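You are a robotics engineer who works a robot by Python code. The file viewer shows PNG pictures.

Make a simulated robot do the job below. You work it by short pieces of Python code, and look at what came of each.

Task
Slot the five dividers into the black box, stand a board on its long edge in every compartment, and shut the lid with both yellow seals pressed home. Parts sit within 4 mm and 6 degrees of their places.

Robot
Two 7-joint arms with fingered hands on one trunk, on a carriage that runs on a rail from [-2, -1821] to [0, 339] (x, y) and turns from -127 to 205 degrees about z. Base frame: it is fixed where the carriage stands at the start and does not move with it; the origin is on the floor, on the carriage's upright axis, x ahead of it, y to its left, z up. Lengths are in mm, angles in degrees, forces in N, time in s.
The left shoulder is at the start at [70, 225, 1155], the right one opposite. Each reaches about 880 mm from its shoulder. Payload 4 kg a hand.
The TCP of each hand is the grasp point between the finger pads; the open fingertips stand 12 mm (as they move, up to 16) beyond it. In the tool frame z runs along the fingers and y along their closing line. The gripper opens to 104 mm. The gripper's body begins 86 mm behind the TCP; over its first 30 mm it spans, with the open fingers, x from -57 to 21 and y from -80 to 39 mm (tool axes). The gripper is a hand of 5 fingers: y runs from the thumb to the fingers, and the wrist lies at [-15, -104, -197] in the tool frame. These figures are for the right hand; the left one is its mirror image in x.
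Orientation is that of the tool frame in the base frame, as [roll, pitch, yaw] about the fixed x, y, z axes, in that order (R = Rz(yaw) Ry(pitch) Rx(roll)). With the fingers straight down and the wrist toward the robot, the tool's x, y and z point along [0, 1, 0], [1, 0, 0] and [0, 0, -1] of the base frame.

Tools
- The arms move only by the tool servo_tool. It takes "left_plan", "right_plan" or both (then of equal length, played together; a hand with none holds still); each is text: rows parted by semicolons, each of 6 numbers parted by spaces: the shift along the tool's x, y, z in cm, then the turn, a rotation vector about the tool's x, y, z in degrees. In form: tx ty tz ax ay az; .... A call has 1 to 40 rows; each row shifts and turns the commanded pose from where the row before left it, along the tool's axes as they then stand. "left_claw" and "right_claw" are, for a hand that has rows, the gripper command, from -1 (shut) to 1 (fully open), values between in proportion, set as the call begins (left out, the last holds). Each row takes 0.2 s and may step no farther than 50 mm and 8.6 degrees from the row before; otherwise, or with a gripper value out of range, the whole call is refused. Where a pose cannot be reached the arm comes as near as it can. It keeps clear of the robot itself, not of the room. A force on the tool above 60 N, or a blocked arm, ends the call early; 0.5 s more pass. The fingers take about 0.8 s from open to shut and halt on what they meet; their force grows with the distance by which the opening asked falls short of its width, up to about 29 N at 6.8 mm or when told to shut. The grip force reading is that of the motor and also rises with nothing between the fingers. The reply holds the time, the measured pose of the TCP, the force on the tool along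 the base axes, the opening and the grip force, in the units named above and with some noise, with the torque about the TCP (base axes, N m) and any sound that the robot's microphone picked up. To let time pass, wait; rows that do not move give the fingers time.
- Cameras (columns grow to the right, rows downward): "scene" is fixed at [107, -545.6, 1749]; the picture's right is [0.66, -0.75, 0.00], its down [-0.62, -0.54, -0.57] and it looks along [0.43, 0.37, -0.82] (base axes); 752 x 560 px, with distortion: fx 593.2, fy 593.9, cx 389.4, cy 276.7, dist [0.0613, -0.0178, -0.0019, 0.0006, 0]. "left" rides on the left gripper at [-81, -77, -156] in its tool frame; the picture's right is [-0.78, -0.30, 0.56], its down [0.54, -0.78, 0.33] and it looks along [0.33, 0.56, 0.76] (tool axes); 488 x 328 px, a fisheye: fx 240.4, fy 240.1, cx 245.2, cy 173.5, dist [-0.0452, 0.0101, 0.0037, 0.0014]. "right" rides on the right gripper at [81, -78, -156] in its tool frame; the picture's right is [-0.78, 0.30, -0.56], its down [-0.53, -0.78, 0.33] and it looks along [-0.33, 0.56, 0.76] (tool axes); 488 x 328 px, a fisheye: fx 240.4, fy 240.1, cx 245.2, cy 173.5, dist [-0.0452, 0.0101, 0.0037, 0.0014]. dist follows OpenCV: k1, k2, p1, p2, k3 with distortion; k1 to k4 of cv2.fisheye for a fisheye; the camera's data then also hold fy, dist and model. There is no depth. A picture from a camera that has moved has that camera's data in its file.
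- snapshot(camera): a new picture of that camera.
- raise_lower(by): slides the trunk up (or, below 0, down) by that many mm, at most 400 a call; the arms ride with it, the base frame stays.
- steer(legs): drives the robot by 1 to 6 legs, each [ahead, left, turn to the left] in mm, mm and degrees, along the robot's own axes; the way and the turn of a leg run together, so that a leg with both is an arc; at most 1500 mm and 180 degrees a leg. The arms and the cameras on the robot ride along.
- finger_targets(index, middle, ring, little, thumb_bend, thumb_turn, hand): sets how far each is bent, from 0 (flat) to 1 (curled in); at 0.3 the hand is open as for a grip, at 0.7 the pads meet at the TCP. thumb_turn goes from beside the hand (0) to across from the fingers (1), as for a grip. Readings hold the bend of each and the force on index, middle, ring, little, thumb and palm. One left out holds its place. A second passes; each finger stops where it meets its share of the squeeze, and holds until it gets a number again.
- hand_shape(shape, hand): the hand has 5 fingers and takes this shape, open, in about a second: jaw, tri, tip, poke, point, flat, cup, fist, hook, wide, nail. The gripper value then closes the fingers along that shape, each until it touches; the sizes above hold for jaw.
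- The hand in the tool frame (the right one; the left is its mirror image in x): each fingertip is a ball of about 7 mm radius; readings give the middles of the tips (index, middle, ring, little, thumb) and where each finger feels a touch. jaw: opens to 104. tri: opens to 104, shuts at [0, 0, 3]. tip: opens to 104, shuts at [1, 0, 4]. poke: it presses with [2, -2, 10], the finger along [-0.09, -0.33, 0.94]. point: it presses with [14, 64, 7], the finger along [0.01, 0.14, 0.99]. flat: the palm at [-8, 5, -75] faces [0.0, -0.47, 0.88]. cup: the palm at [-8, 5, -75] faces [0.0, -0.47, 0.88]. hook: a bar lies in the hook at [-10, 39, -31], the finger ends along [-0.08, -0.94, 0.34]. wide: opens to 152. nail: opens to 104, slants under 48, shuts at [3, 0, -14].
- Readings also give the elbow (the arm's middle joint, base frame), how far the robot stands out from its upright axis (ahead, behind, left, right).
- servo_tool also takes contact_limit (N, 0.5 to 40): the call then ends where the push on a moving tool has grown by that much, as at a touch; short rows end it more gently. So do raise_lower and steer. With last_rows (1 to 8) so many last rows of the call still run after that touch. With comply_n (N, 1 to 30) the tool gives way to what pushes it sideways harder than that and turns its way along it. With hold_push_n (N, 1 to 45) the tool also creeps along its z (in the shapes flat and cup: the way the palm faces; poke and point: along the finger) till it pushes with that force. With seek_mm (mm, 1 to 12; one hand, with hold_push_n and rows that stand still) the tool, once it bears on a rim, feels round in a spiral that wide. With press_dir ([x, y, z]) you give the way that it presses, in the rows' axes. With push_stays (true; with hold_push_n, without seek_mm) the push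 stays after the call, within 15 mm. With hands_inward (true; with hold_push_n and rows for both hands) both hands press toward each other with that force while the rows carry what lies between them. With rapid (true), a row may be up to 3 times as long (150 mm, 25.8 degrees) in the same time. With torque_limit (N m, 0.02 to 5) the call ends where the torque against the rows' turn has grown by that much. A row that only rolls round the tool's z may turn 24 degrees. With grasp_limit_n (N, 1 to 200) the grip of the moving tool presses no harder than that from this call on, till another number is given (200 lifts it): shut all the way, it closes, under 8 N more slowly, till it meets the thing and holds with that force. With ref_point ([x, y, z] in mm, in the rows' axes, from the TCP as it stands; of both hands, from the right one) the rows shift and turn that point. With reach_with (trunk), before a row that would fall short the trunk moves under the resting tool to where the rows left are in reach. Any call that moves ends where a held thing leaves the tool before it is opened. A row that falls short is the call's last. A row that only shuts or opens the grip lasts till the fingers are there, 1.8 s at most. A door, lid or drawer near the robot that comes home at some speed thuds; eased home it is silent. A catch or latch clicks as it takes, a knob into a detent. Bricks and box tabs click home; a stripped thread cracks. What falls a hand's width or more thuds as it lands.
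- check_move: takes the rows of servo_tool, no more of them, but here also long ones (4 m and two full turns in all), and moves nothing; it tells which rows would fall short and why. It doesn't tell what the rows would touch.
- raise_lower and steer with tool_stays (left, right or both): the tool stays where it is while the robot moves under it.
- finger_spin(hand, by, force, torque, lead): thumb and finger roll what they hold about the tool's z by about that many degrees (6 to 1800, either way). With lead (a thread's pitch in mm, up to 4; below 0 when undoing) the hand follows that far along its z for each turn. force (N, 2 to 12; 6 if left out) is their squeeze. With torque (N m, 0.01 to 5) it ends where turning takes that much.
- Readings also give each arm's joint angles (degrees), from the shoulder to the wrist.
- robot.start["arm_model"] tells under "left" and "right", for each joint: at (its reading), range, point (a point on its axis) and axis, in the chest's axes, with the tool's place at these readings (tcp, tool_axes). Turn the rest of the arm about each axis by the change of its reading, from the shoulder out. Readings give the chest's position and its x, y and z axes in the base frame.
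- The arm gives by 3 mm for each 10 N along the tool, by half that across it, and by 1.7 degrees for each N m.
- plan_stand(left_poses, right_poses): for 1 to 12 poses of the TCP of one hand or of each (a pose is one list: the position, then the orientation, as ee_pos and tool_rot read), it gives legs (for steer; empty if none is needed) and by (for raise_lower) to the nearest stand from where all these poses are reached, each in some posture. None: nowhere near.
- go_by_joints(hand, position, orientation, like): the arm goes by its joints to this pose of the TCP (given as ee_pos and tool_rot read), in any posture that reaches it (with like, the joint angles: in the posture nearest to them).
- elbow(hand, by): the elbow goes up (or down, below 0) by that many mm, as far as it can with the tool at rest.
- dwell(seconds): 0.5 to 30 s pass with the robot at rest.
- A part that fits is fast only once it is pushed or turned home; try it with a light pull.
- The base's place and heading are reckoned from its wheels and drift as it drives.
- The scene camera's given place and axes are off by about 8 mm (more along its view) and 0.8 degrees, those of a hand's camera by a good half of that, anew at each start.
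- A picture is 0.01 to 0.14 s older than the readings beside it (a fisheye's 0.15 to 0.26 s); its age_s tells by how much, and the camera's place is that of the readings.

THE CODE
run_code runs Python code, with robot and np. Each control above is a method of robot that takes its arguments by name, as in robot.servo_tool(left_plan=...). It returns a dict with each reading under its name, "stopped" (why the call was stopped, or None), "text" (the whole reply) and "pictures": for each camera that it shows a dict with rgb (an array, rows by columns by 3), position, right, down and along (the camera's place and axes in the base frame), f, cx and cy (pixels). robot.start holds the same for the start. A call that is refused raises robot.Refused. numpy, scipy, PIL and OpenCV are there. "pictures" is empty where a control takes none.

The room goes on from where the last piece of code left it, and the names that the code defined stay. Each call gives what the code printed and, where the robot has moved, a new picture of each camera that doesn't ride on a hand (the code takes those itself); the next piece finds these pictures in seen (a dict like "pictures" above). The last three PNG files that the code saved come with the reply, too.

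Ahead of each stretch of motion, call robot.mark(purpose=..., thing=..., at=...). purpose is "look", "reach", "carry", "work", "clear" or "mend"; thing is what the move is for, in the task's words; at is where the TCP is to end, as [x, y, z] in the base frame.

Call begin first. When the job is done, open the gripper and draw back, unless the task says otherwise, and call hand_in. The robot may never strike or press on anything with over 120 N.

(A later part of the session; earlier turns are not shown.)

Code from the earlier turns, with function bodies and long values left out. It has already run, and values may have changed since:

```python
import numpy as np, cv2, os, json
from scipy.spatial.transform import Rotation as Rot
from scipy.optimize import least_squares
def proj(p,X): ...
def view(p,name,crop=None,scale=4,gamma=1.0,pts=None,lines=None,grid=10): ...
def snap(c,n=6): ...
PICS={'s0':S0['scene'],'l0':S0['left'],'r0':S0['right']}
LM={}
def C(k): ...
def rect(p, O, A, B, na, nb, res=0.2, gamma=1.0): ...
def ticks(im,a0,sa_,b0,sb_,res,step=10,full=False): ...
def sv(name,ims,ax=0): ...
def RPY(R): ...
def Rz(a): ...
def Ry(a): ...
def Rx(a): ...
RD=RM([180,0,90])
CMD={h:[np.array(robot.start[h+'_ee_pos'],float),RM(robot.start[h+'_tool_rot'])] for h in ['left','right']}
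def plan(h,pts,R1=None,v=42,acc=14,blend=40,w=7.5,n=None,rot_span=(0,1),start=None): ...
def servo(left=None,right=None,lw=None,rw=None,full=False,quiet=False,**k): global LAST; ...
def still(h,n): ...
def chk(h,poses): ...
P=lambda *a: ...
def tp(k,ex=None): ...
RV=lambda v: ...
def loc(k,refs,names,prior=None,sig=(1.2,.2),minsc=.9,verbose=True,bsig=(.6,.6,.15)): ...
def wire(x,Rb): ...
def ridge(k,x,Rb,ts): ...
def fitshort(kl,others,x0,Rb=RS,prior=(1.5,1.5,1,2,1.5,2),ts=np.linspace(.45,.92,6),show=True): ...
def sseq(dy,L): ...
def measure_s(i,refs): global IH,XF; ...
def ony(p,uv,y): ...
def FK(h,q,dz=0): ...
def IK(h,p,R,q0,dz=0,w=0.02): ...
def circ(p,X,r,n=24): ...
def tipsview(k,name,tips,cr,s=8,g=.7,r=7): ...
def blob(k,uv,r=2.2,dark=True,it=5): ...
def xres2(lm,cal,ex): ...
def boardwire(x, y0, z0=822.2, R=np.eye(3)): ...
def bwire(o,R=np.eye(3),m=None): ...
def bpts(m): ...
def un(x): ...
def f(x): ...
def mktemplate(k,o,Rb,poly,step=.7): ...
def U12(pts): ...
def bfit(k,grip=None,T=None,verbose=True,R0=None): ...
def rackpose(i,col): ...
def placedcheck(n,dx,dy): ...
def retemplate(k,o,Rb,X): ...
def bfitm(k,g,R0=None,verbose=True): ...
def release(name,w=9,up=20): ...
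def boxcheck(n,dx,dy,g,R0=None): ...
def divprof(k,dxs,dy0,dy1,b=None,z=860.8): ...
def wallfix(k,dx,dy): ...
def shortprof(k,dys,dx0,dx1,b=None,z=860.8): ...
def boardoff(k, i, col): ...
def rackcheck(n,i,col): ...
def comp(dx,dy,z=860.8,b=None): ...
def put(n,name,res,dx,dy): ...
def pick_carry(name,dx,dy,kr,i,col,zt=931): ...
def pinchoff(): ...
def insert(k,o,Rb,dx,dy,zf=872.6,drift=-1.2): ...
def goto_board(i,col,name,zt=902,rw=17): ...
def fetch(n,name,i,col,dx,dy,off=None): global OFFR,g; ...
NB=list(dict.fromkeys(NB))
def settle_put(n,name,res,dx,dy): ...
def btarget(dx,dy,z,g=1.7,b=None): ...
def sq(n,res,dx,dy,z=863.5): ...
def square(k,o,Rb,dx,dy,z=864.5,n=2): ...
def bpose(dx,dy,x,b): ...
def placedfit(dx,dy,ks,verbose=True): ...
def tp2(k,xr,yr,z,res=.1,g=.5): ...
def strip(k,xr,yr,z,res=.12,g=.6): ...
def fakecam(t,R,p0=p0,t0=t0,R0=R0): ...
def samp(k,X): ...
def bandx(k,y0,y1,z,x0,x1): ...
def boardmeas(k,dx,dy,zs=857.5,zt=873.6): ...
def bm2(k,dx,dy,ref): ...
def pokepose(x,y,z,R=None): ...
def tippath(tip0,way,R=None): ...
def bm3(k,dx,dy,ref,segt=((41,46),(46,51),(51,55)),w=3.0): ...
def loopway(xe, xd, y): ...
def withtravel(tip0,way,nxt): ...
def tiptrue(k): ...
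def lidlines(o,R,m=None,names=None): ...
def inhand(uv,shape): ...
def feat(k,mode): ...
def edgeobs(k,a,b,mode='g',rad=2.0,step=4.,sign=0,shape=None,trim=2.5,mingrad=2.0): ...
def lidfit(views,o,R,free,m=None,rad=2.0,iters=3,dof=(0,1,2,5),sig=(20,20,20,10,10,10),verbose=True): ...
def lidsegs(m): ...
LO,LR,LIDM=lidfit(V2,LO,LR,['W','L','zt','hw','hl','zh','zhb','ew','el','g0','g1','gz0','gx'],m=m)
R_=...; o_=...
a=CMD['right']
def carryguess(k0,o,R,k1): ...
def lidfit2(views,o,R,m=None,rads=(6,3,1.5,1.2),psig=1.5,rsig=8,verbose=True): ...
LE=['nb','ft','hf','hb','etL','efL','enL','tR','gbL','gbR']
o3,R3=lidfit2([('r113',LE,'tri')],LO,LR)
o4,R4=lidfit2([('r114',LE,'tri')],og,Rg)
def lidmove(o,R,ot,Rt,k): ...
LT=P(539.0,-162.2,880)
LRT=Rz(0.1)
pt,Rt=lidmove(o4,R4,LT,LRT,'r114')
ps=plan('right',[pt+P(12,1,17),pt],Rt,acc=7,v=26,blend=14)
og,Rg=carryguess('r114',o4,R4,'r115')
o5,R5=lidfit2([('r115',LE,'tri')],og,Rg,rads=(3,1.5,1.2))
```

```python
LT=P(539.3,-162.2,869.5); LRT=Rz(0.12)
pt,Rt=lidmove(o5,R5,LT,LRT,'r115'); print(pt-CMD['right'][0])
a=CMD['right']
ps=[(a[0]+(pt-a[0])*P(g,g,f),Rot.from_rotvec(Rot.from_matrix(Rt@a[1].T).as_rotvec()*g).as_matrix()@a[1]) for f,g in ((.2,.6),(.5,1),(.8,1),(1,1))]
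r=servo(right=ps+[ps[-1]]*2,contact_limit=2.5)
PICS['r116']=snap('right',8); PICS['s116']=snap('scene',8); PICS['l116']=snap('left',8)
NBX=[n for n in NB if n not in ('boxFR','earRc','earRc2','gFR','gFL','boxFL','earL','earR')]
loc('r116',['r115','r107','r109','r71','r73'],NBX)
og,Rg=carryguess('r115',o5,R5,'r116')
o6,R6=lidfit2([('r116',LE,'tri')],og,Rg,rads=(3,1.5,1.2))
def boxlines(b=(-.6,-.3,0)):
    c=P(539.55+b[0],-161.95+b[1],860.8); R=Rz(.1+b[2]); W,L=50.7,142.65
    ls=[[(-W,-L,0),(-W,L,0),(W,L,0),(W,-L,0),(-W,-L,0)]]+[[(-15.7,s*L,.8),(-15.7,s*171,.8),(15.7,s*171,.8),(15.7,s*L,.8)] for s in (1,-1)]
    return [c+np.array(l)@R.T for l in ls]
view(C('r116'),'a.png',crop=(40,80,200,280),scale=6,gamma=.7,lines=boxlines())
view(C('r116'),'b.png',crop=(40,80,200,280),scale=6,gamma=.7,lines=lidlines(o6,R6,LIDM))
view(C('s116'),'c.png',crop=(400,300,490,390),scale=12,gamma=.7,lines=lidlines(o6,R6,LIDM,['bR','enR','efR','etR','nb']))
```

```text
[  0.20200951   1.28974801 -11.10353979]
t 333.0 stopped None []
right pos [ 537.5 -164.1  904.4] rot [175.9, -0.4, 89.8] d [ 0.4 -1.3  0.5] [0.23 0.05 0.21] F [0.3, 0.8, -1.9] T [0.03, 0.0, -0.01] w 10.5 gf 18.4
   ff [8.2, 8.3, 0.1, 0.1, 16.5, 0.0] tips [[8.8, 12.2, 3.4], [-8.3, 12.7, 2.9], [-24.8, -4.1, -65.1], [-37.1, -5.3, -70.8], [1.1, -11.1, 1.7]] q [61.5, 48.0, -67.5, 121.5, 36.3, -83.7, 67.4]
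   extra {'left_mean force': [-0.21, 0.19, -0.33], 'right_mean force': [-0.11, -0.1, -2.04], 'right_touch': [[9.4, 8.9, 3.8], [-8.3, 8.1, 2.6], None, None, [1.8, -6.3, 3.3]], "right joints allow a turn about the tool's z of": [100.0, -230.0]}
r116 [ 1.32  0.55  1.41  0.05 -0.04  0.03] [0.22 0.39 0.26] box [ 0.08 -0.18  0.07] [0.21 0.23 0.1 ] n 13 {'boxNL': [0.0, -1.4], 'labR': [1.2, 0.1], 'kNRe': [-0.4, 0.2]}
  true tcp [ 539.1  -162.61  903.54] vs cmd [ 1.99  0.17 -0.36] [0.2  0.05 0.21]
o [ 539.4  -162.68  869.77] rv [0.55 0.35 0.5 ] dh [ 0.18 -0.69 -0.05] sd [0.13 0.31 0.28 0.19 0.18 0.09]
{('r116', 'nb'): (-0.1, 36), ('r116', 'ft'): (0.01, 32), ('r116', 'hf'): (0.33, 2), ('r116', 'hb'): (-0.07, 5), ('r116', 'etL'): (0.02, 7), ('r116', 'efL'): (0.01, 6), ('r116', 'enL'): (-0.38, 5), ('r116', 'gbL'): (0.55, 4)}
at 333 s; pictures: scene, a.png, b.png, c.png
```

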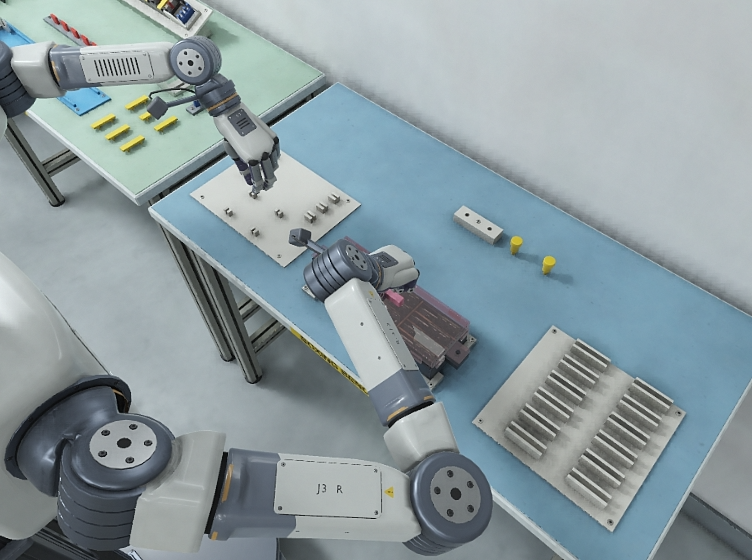

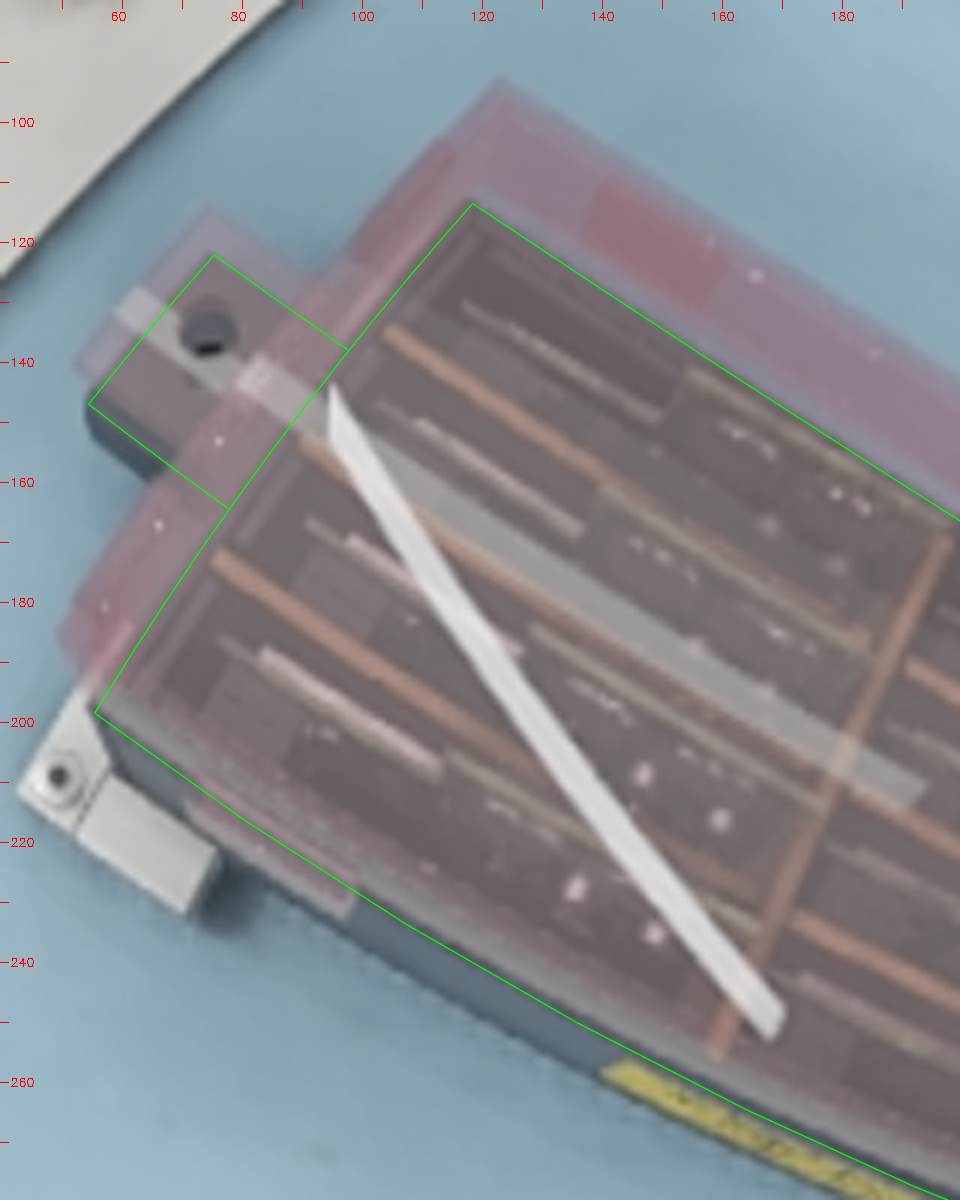

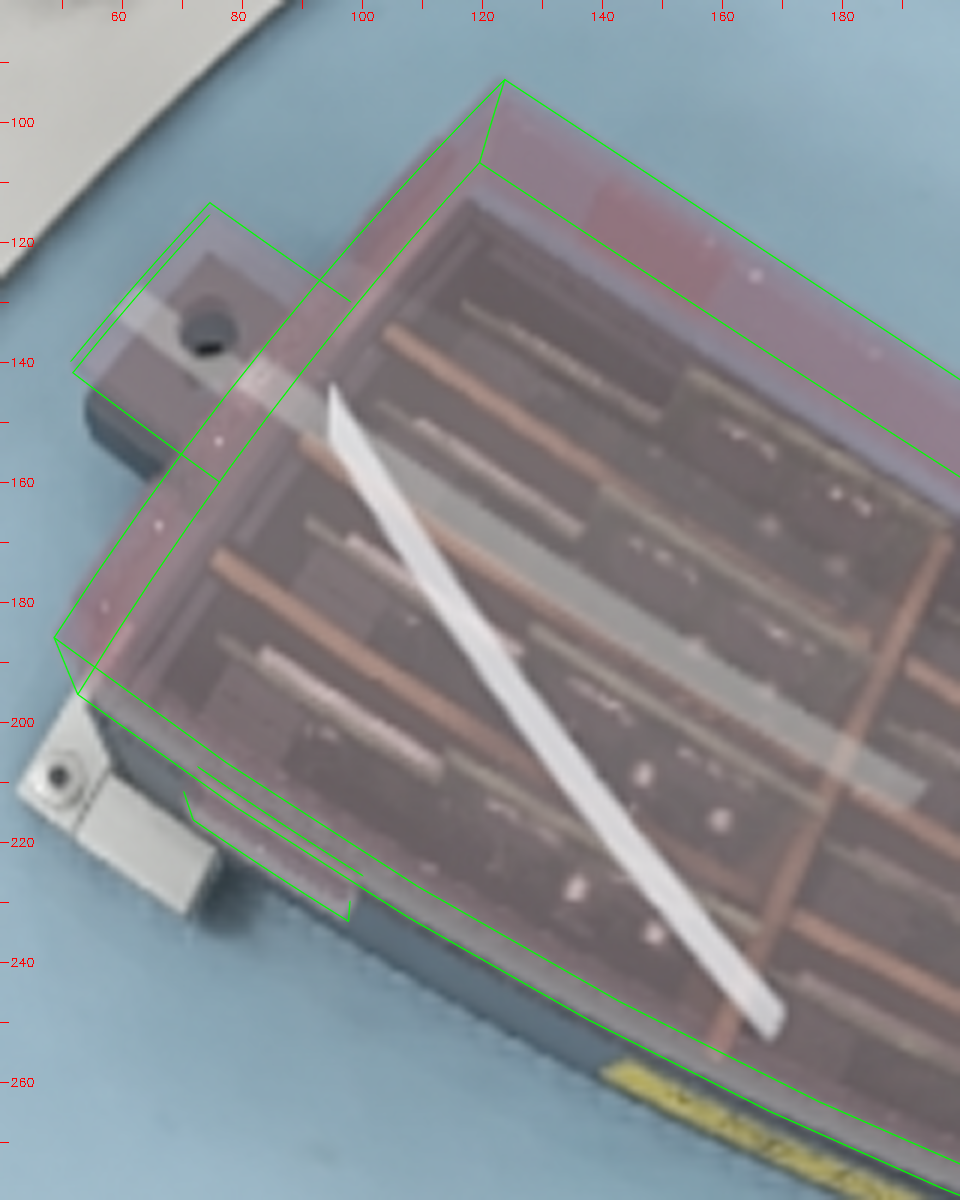

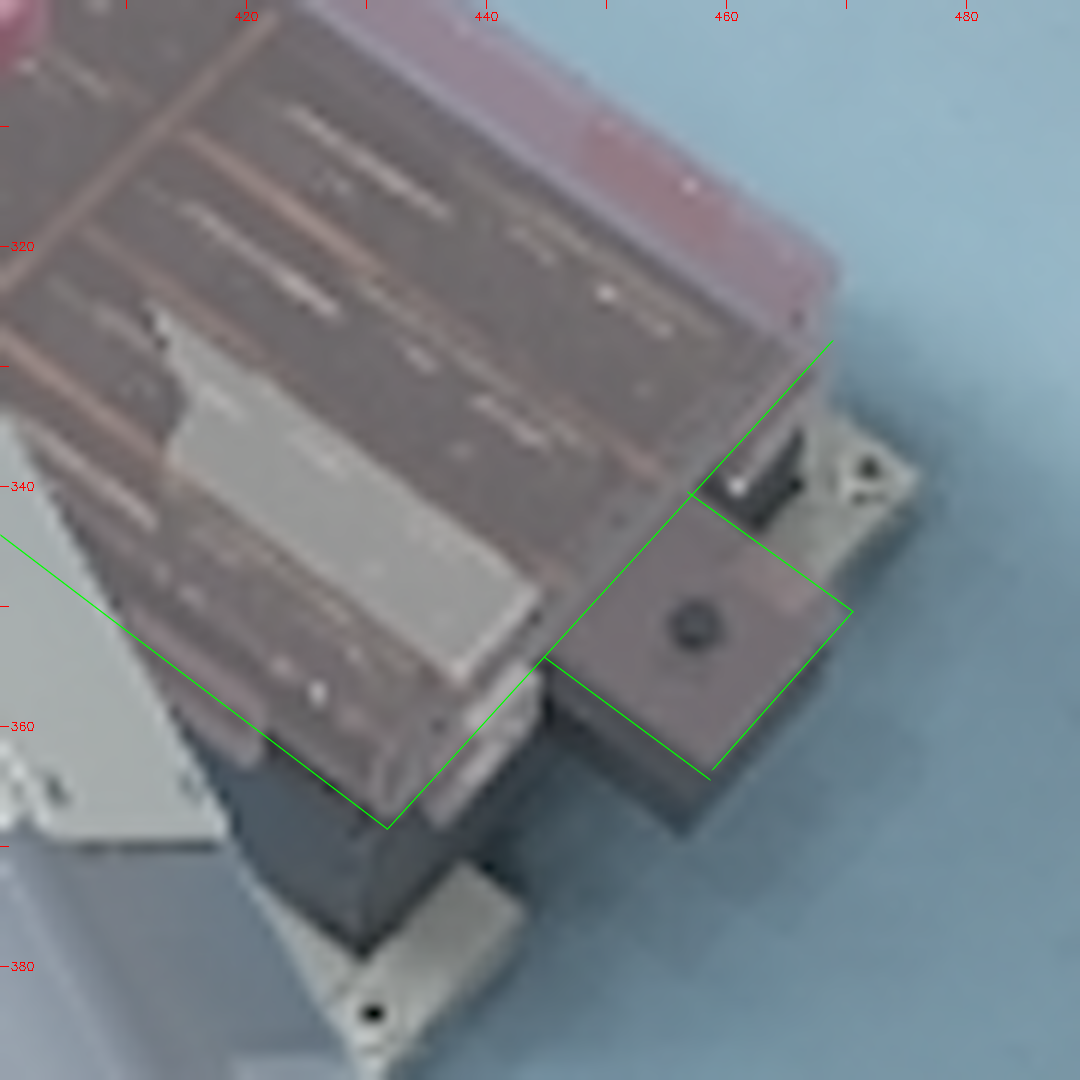

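```python
robot.mark(purpose='carry',thing='lid',at=[539,-162,894])
a=CMD['right']
Rn=Rz(-.25)@Rx(-.2)@a[1]
ps=[(a[0]+P(.2*g,.4*g,-z),Rn) for z,g in ((1.5,1),(3.5,1),(5.5,1),(7,1),(8.3,1),(9.3,1),(10.2,1),(11,1))]
r=servo(right=ps+[ps[-1]]*2,contact_limit=4)
PICS['r117']=snap('right',8); PICS['s117']=snap('scene',8); PICS['l117']=snap('left',8)
loc('r117',['r116','r115','r107','r109','r71','r73'],NBX)
og,Rg=carryguess('r116',o6,R6,'r117')
o7,R7=lidfit2([('r117',LE,'tri')],og,Rg,rads=(4,2,1.2))
view(C('r117'),'a.png',scale=3,gamma=.7)
view(C('s117'),'c.png',crop=(400,300,490,390),scale=12,gamma=.7)
view(C('l117'),'b.png',crop=(170,40,310,180),scale=7,gamma=.7)
```

```text
t 335.2 stopped stopped in row 9 (right hand): the force on the tool changed by as much as was asked; the commanded pose now lies on the row's line, as far along as the tool got []
right pos [ 538.4 -162.6  895.2] rot [175.6, 0.0, 89.8] d [ 1.1 -0.2  2.3] [ 0.03 -0.25  0.46] F [-0.4, -0.2, 0.5] T [0.01, 0.07, 0.01] w 10.7 gf 18.5
   ff [8.5, 8.5, 0.0, 0.1, 17.4, 0.0] tips [[8.8, 12.2, 3.4], [-8.3, 12.7, 2.9], [-24.8, -4.1, -65.1], [-37.1, -5.3, -70.8], [1.1, -11.1, 1.7]] q [60.6, 47.8, -68.1, 121.4, 34.6, -83.3, 67.7]
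   extra {'right_touch': [[8.8, 7.7, 3.6], [-7.1, 7.7, 2.9], None, None, [0.7, -5.2, 3.2]], "right joints allow a turn about the tool's z of": [100.0, -230.0], 'stopped in row 9 (right hand)': "the force on the tool changed by as much as was asked; the commanded pose now lies on the row's line, as far along as the tool got"}
r117 [-0.44  1.01  0.8   0.13  0.05 -0.1 ] [0.24 0.35 0.34] box [-0.46 -0.61  0.05] [0.34 0.23 0.13] n 11 {'bFL': [-0.1, 1.2]}
  true tcp [ 538.64 -162.36  894.88] vs cmd [ 0.24  0.24 -0.32] [ 0.07  0.02 -0.02]
o [ 539.19 -162.3   860.97] rv [0.24 0.39 0.48] dh [ 0.25  0.31 -0.14] sd [0.14 0.28 0.29 0.18 0.18 0.08]
{('r117', 'nb'): (-0.08, 18), ('r117', 'ft'): (-0.01, 33), ('r117', 'hf'): (0.3, 3), ('r117', 'hb'): (-0.13, 5), ('r117', 'etL'): (-0.01, 7), ('r117', 'efL'): (0.02, 5), ('r117', 'enL'): (0.06, 6), ('r117', 'gbL'): (0.76, 4)}
at 335 s; pictures: scene, a.png, c.png, b.png
```

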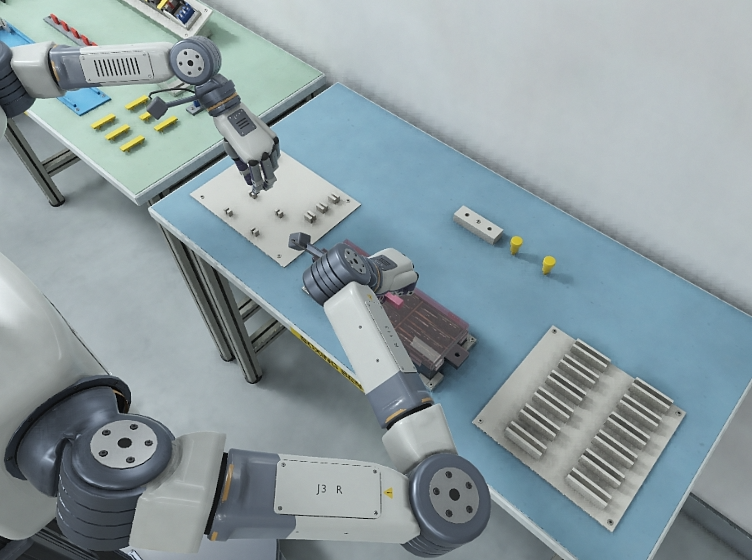

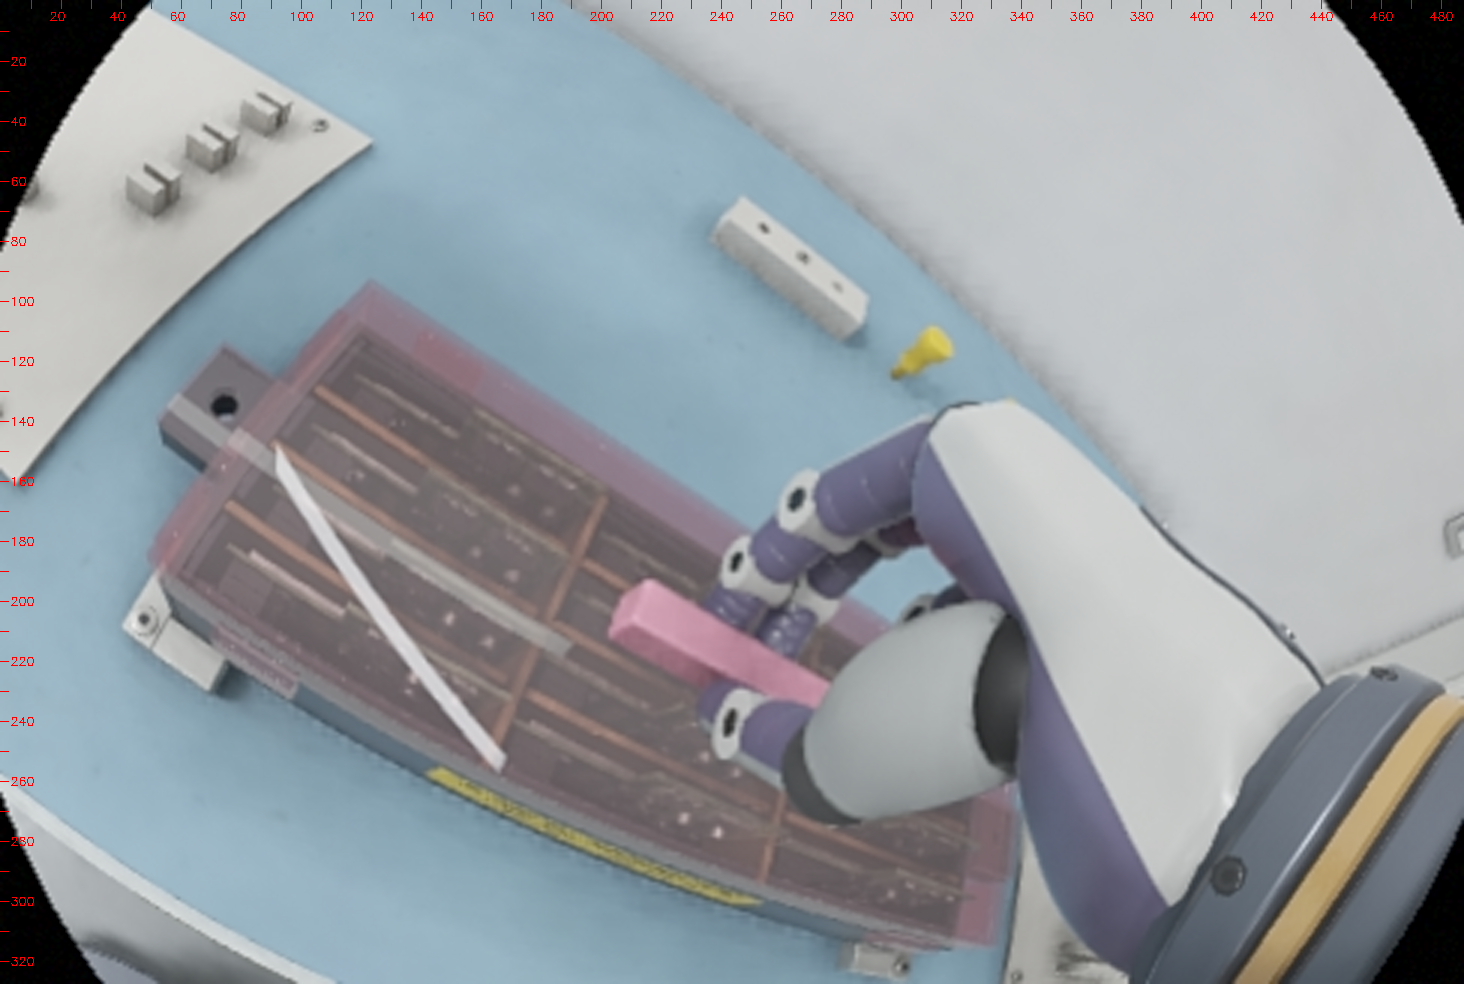

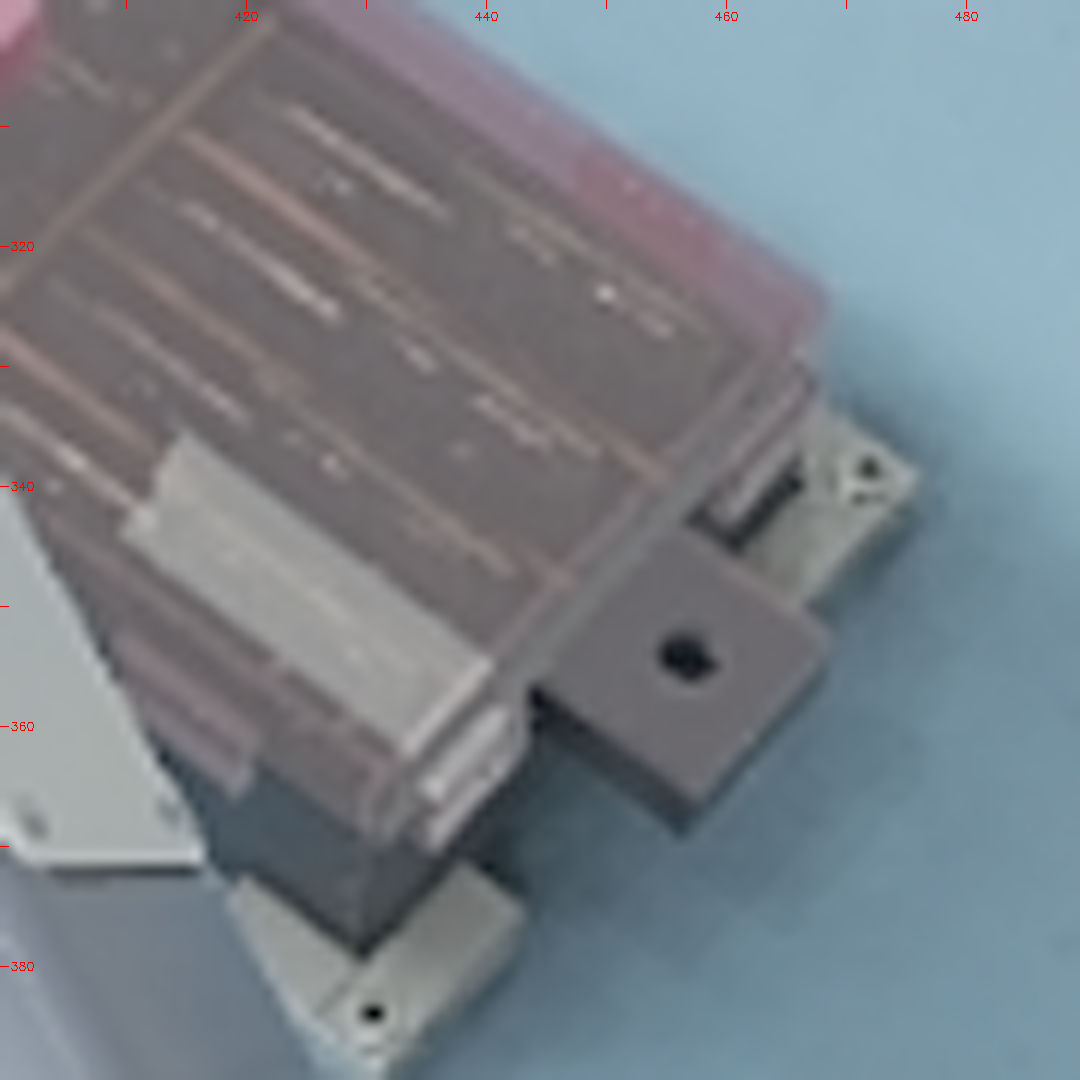

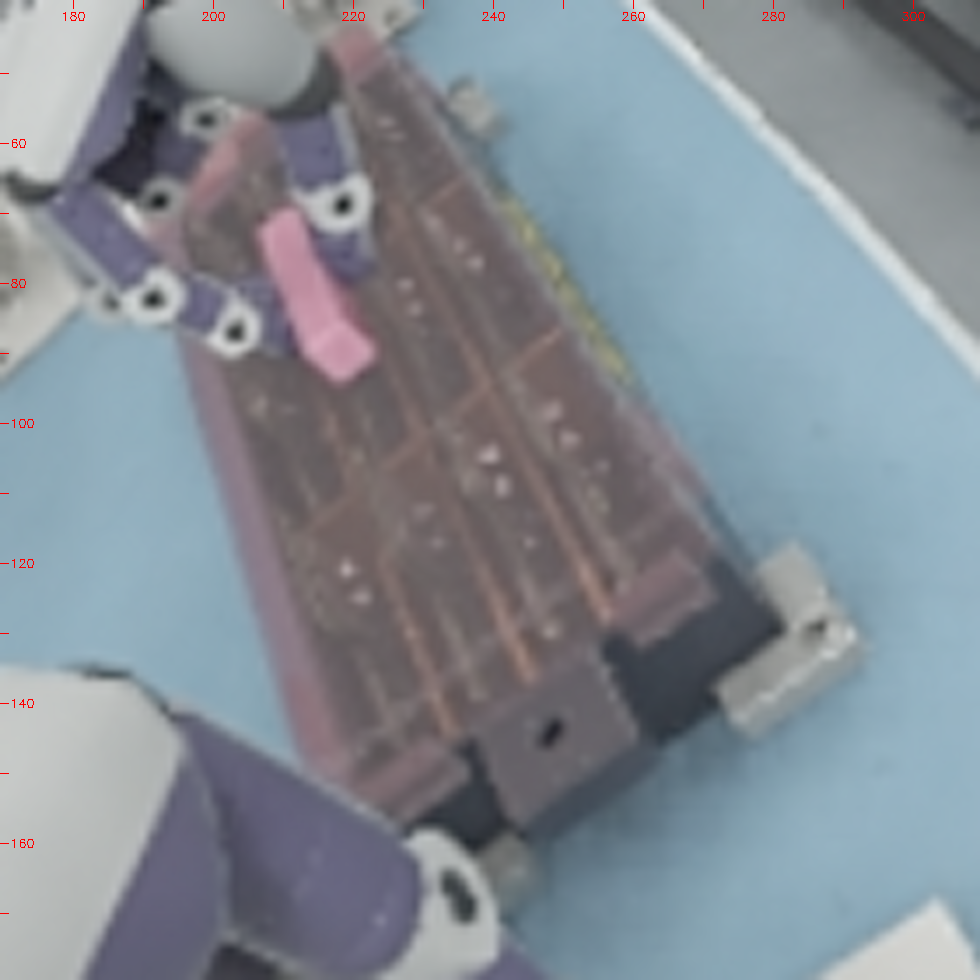

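```python
robot.mark(purpose='work',thing='lid',at=[539,-162,894])
r=servo(right=still('right',5),hold_push_n=10)
print(r.get('right_mean force'),[k for k in r if 'sound' in k or 'hear' in k])
PICS['r118']=snap('right',8); loc('r118',['r117'],NBX)
o8,R8=lidfit2([('r118',LE,'tri')],o7,R7,rads=(3,2,1.2))
def sealview(k,c,res=.1,w=40,h=56):
    p=C(k); d=np.array(c)-p['position']; d[2]=0; d/=np.linalg.norm(d); u=np.array([d[1],-d[0],0])
    im=rect(p,np.array([c[0],c[1],870.])-u*w/2,u,[0,0,-1],w,h,res,.9)
    im=ticks(im,-w/2,1,870,-1,res,10).copy(); cv2.putText(im,'%s el %.0f'%(k,np.degrees(np.arctan2(p['position'][2]-840,np.linalg.norm((np.array(c)-p['position'])[:2])))),(60,im.shape[0]-6),0,.5,(255,0,0),1); return im
sv('a.png',[sealview(k,LM['seal1']) for k in ('r111','r102','r118','s111')],1)
sv('b.png',[sealview(k,LM['seal2']) for k in ('r103','r106','r104','s111')],1)
```

```text
t 336.6 stopped None []
right pos [ 538.5 -162.4  895. ] rot [175.3, 0.0, 89.8] d [ 0.1  0.2 -0.2] [-0.  -0.3 -0. ] F [-1.7, -2.0, 9.1] T [0.03, 0.14, -0.03] w 10.8 gf 18.0
   ff [8.5, 8.6, 0.1, 0.0, 25.5, 0.0] tips [[8.8, 12.2, 3.4], [-8.3, 12.7, 2.9], [-24.8, -4.1, -65.1], [-37.1, -5.3, -70.8], [1.1, -11.1, 1.7]] q [60.4, 47.7, -68.1, 121.2, 34.4, -83.1, 67.7]
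   extra {'left_mean force': [0.0, 0.1, -0.03], 'right_mean force': [-0.7, -0.87, 5.94], 'right_touch': [[9.0, 8.6, 3.0], [-8.2, 8.2, 3.1], None, None, [2.3, -9.1, 4.9]], "right joints allow a turn about the tool's z of": [100.0, -230.0]}
[-0.7, -0.87, 5.94] []
r118 [-0.06  0.44  1.22  0.1  -0.03  0.02] [0.23 0.41 0.29] box [-0.21 -0.7   0.1 ] [0.17 0.19 0.06] n 11 {}
  true tcp [ 538.84 -162.14  894.92] vs cmd [ 0.34  0.26 -0.08] [ 0.06  0.13 -0.01]
o [ 539.47 -161.96  860.99] rv [0.05 0.35 0.44] dh [0.26 0.44 0.02] sd [0.16 0.29 0.31 0.19 0.18 0.09]
{('r118', 'nb'): (0.01, 20), ('r118', 'ft'): (-0.05, 33), ('r118', 'hf'): (0.28, 3), ('r118', 'hb'): (-0.16, 5), ('r118', 'etL'): (0.0, 7), ('r118', 'efL'): (0.13, 5), ('r118', 'enL'): (-0.08, 6), ('r118', 'gbL'): (1.02, 1)}
at 337 s; pictures: scene, a.png, b.png
```

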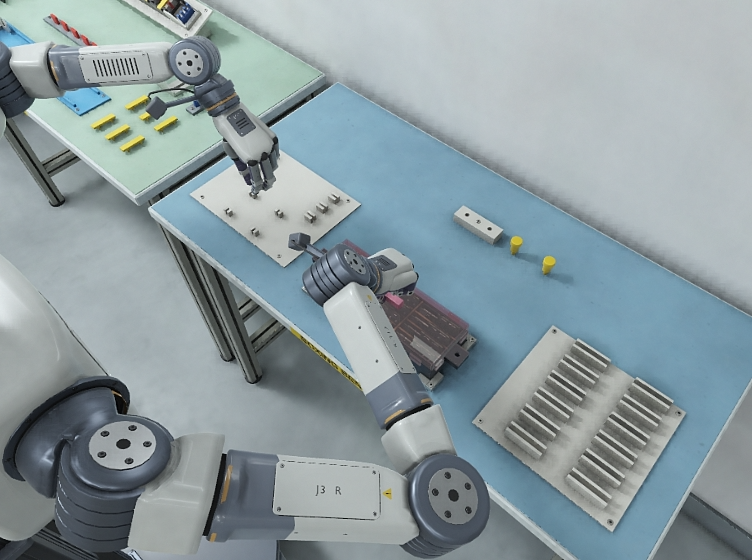

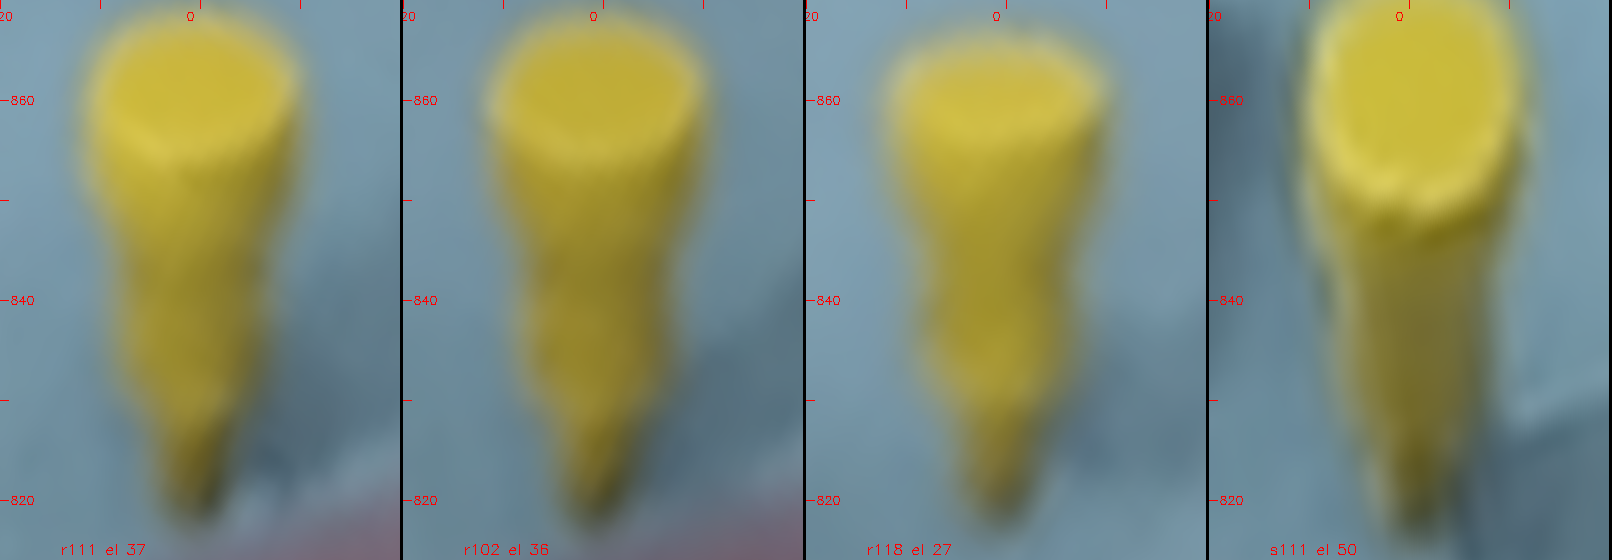

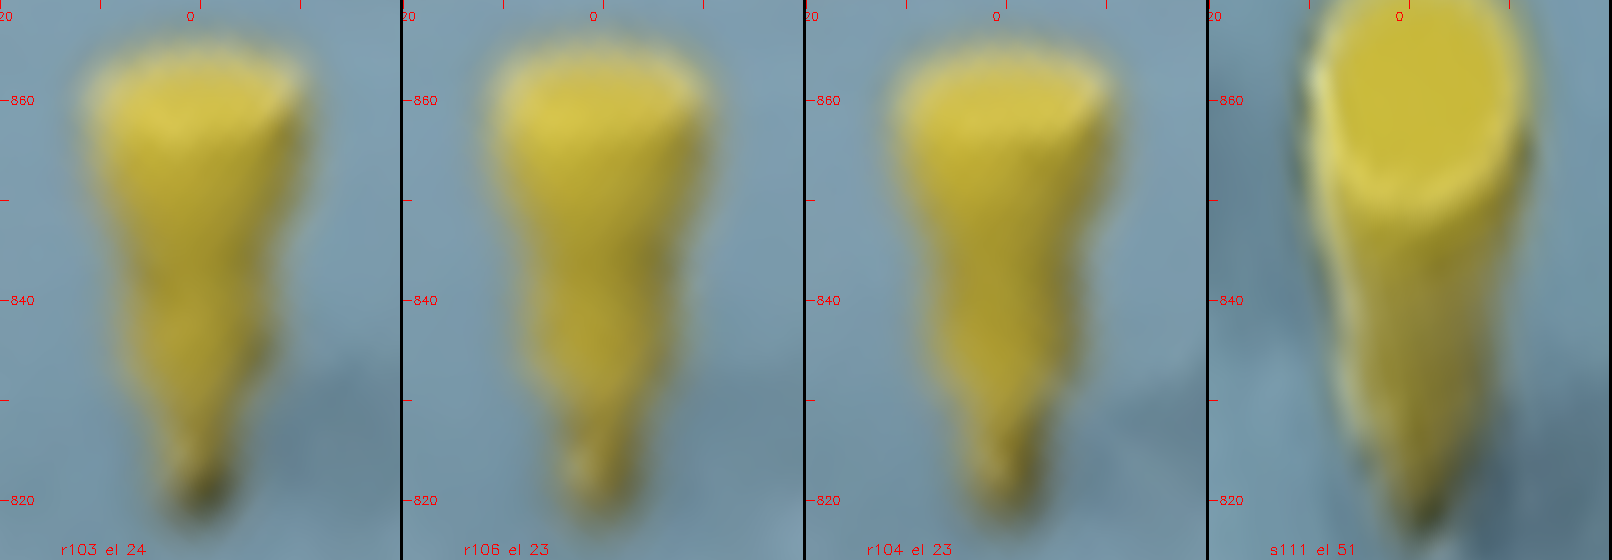

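```python
robot.mark(purpose='clear',thing='lid',at=[545,-163,915])
a=CMD['right']
ps=[(a[0]+P(0,0,z),a[1]) for z in (1.5,2.0,3)]
r=servo(right=ps,rw=33)
RS=Ry(-3)@RD
S1=P(812.4,-254.3,860.7)
robot.mark(purpose='reach',thing='first yellow seal',at=[811,-254,861])
a=CMD['right']
ps=plan('right',[a[0]+P(0,0,24),P(780,-245,915),P(809,-255,884)],RS,blend=18)
chk('right',ps)
r=servo(right=ps+[ps[-1]]*2)
PICS['r119']=snap('right',10); PICS['s119']=snap('scene',8); PICS['l119']=snap('left',8)
loc('r119',['r112','r114','r111'],['h1','h2','hm','blkFL','blkFR','dcFR'])
view(C('r119'),'a.png',scale=3,gamma=.9,pts=[S1,S1-P(0,0,40.7)])
view(C('s119'),'b.png',crop=(290,220,500,390),scale=6,gamma=.8)
```

```text
t 337.7 stopped None []
right pos [ 538.4 -162.2  896.6] rot [175.4, 0.0, 89.8] d [-0.1  0.2 -1.4] [0.  0.1 0. ] F [1.5, -1.0, 4.5] T [0.04, 0.14, -0.01] w 35.7 gf 0.1
   ff [0.0, 0.0, 0.0, 0.0, 5.1, 0.1] tips [[8.9, 23.8, 3.1], [-8.9, 24.4, 3.4], [-25.4, -7.4, -59.9], [-36.9, -8.1, -66.3], [-0.5, -24.9, 2.2]] q [60.5, 47.8, -67.9, 121.3, 34.5, -83.2, 67.6]
   extra {'right_touch': [None, None, None, None, [4.3, -27.9, 11.3]], "right joints allow a turn about the tool's z of": [100.0, -230.0]}
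every row is in reach
right fingertips at the last pose, as now bent (base frame): [[833.0, -246.0, 875.0], [833.0, -264.0, 876.0], [799.0, -280.0, 938.0], [798.0, -292.0, 944.0], [784.0, -255.0, 875.0]]
t 340.5 stopped None []
right pos [ 809.  -257.5  878.4] rot [177.0, -0.1, 90.0] d [ 0.  -2.5 -5.6] [0.1 0.  0. ] F [-0.6, -0.1, -1.7] T [-0.01, 0.02, 0.01] w 35.6 gf 0.1
   ff [0.0, 0.1, 0.1, 0.0, 0.0, 0.0] tips [[8.9, 23.8, 3.1], [-8.9, 24.4, 3.4], [-24.8, -7.1, -55.6], [-36.4, -7.7, -60.6], [-0.6, -24.5, 3.8]] q [73.2, 22.3, -62.3, 41.5, 52.0, -53.3, 18.9]
   extra {'left_mean force': [-0.11, -0.03, -0.07], 'right_mean force': [0.19, -0.27, 0.22], "right joints allow a turn about the tool's z of": [50.0, -30.0]}
r119 [ 0.97  0.85  0.65  0.17 -0.13 -0.05] [0.63 0.63 0.72] box [ 0.2  -1.   -0.03] [0.6  0.6  0.15] n 4 {'h2': [-0.4, 0.0]}
  true tcp [ 810.78 -255.78  877.58] vs cmd [ 1.78 -0.78 -6.42] [ 0.08 -0.18 -0.02]
at 341 s; pictures: scene, a.png, b.png
```

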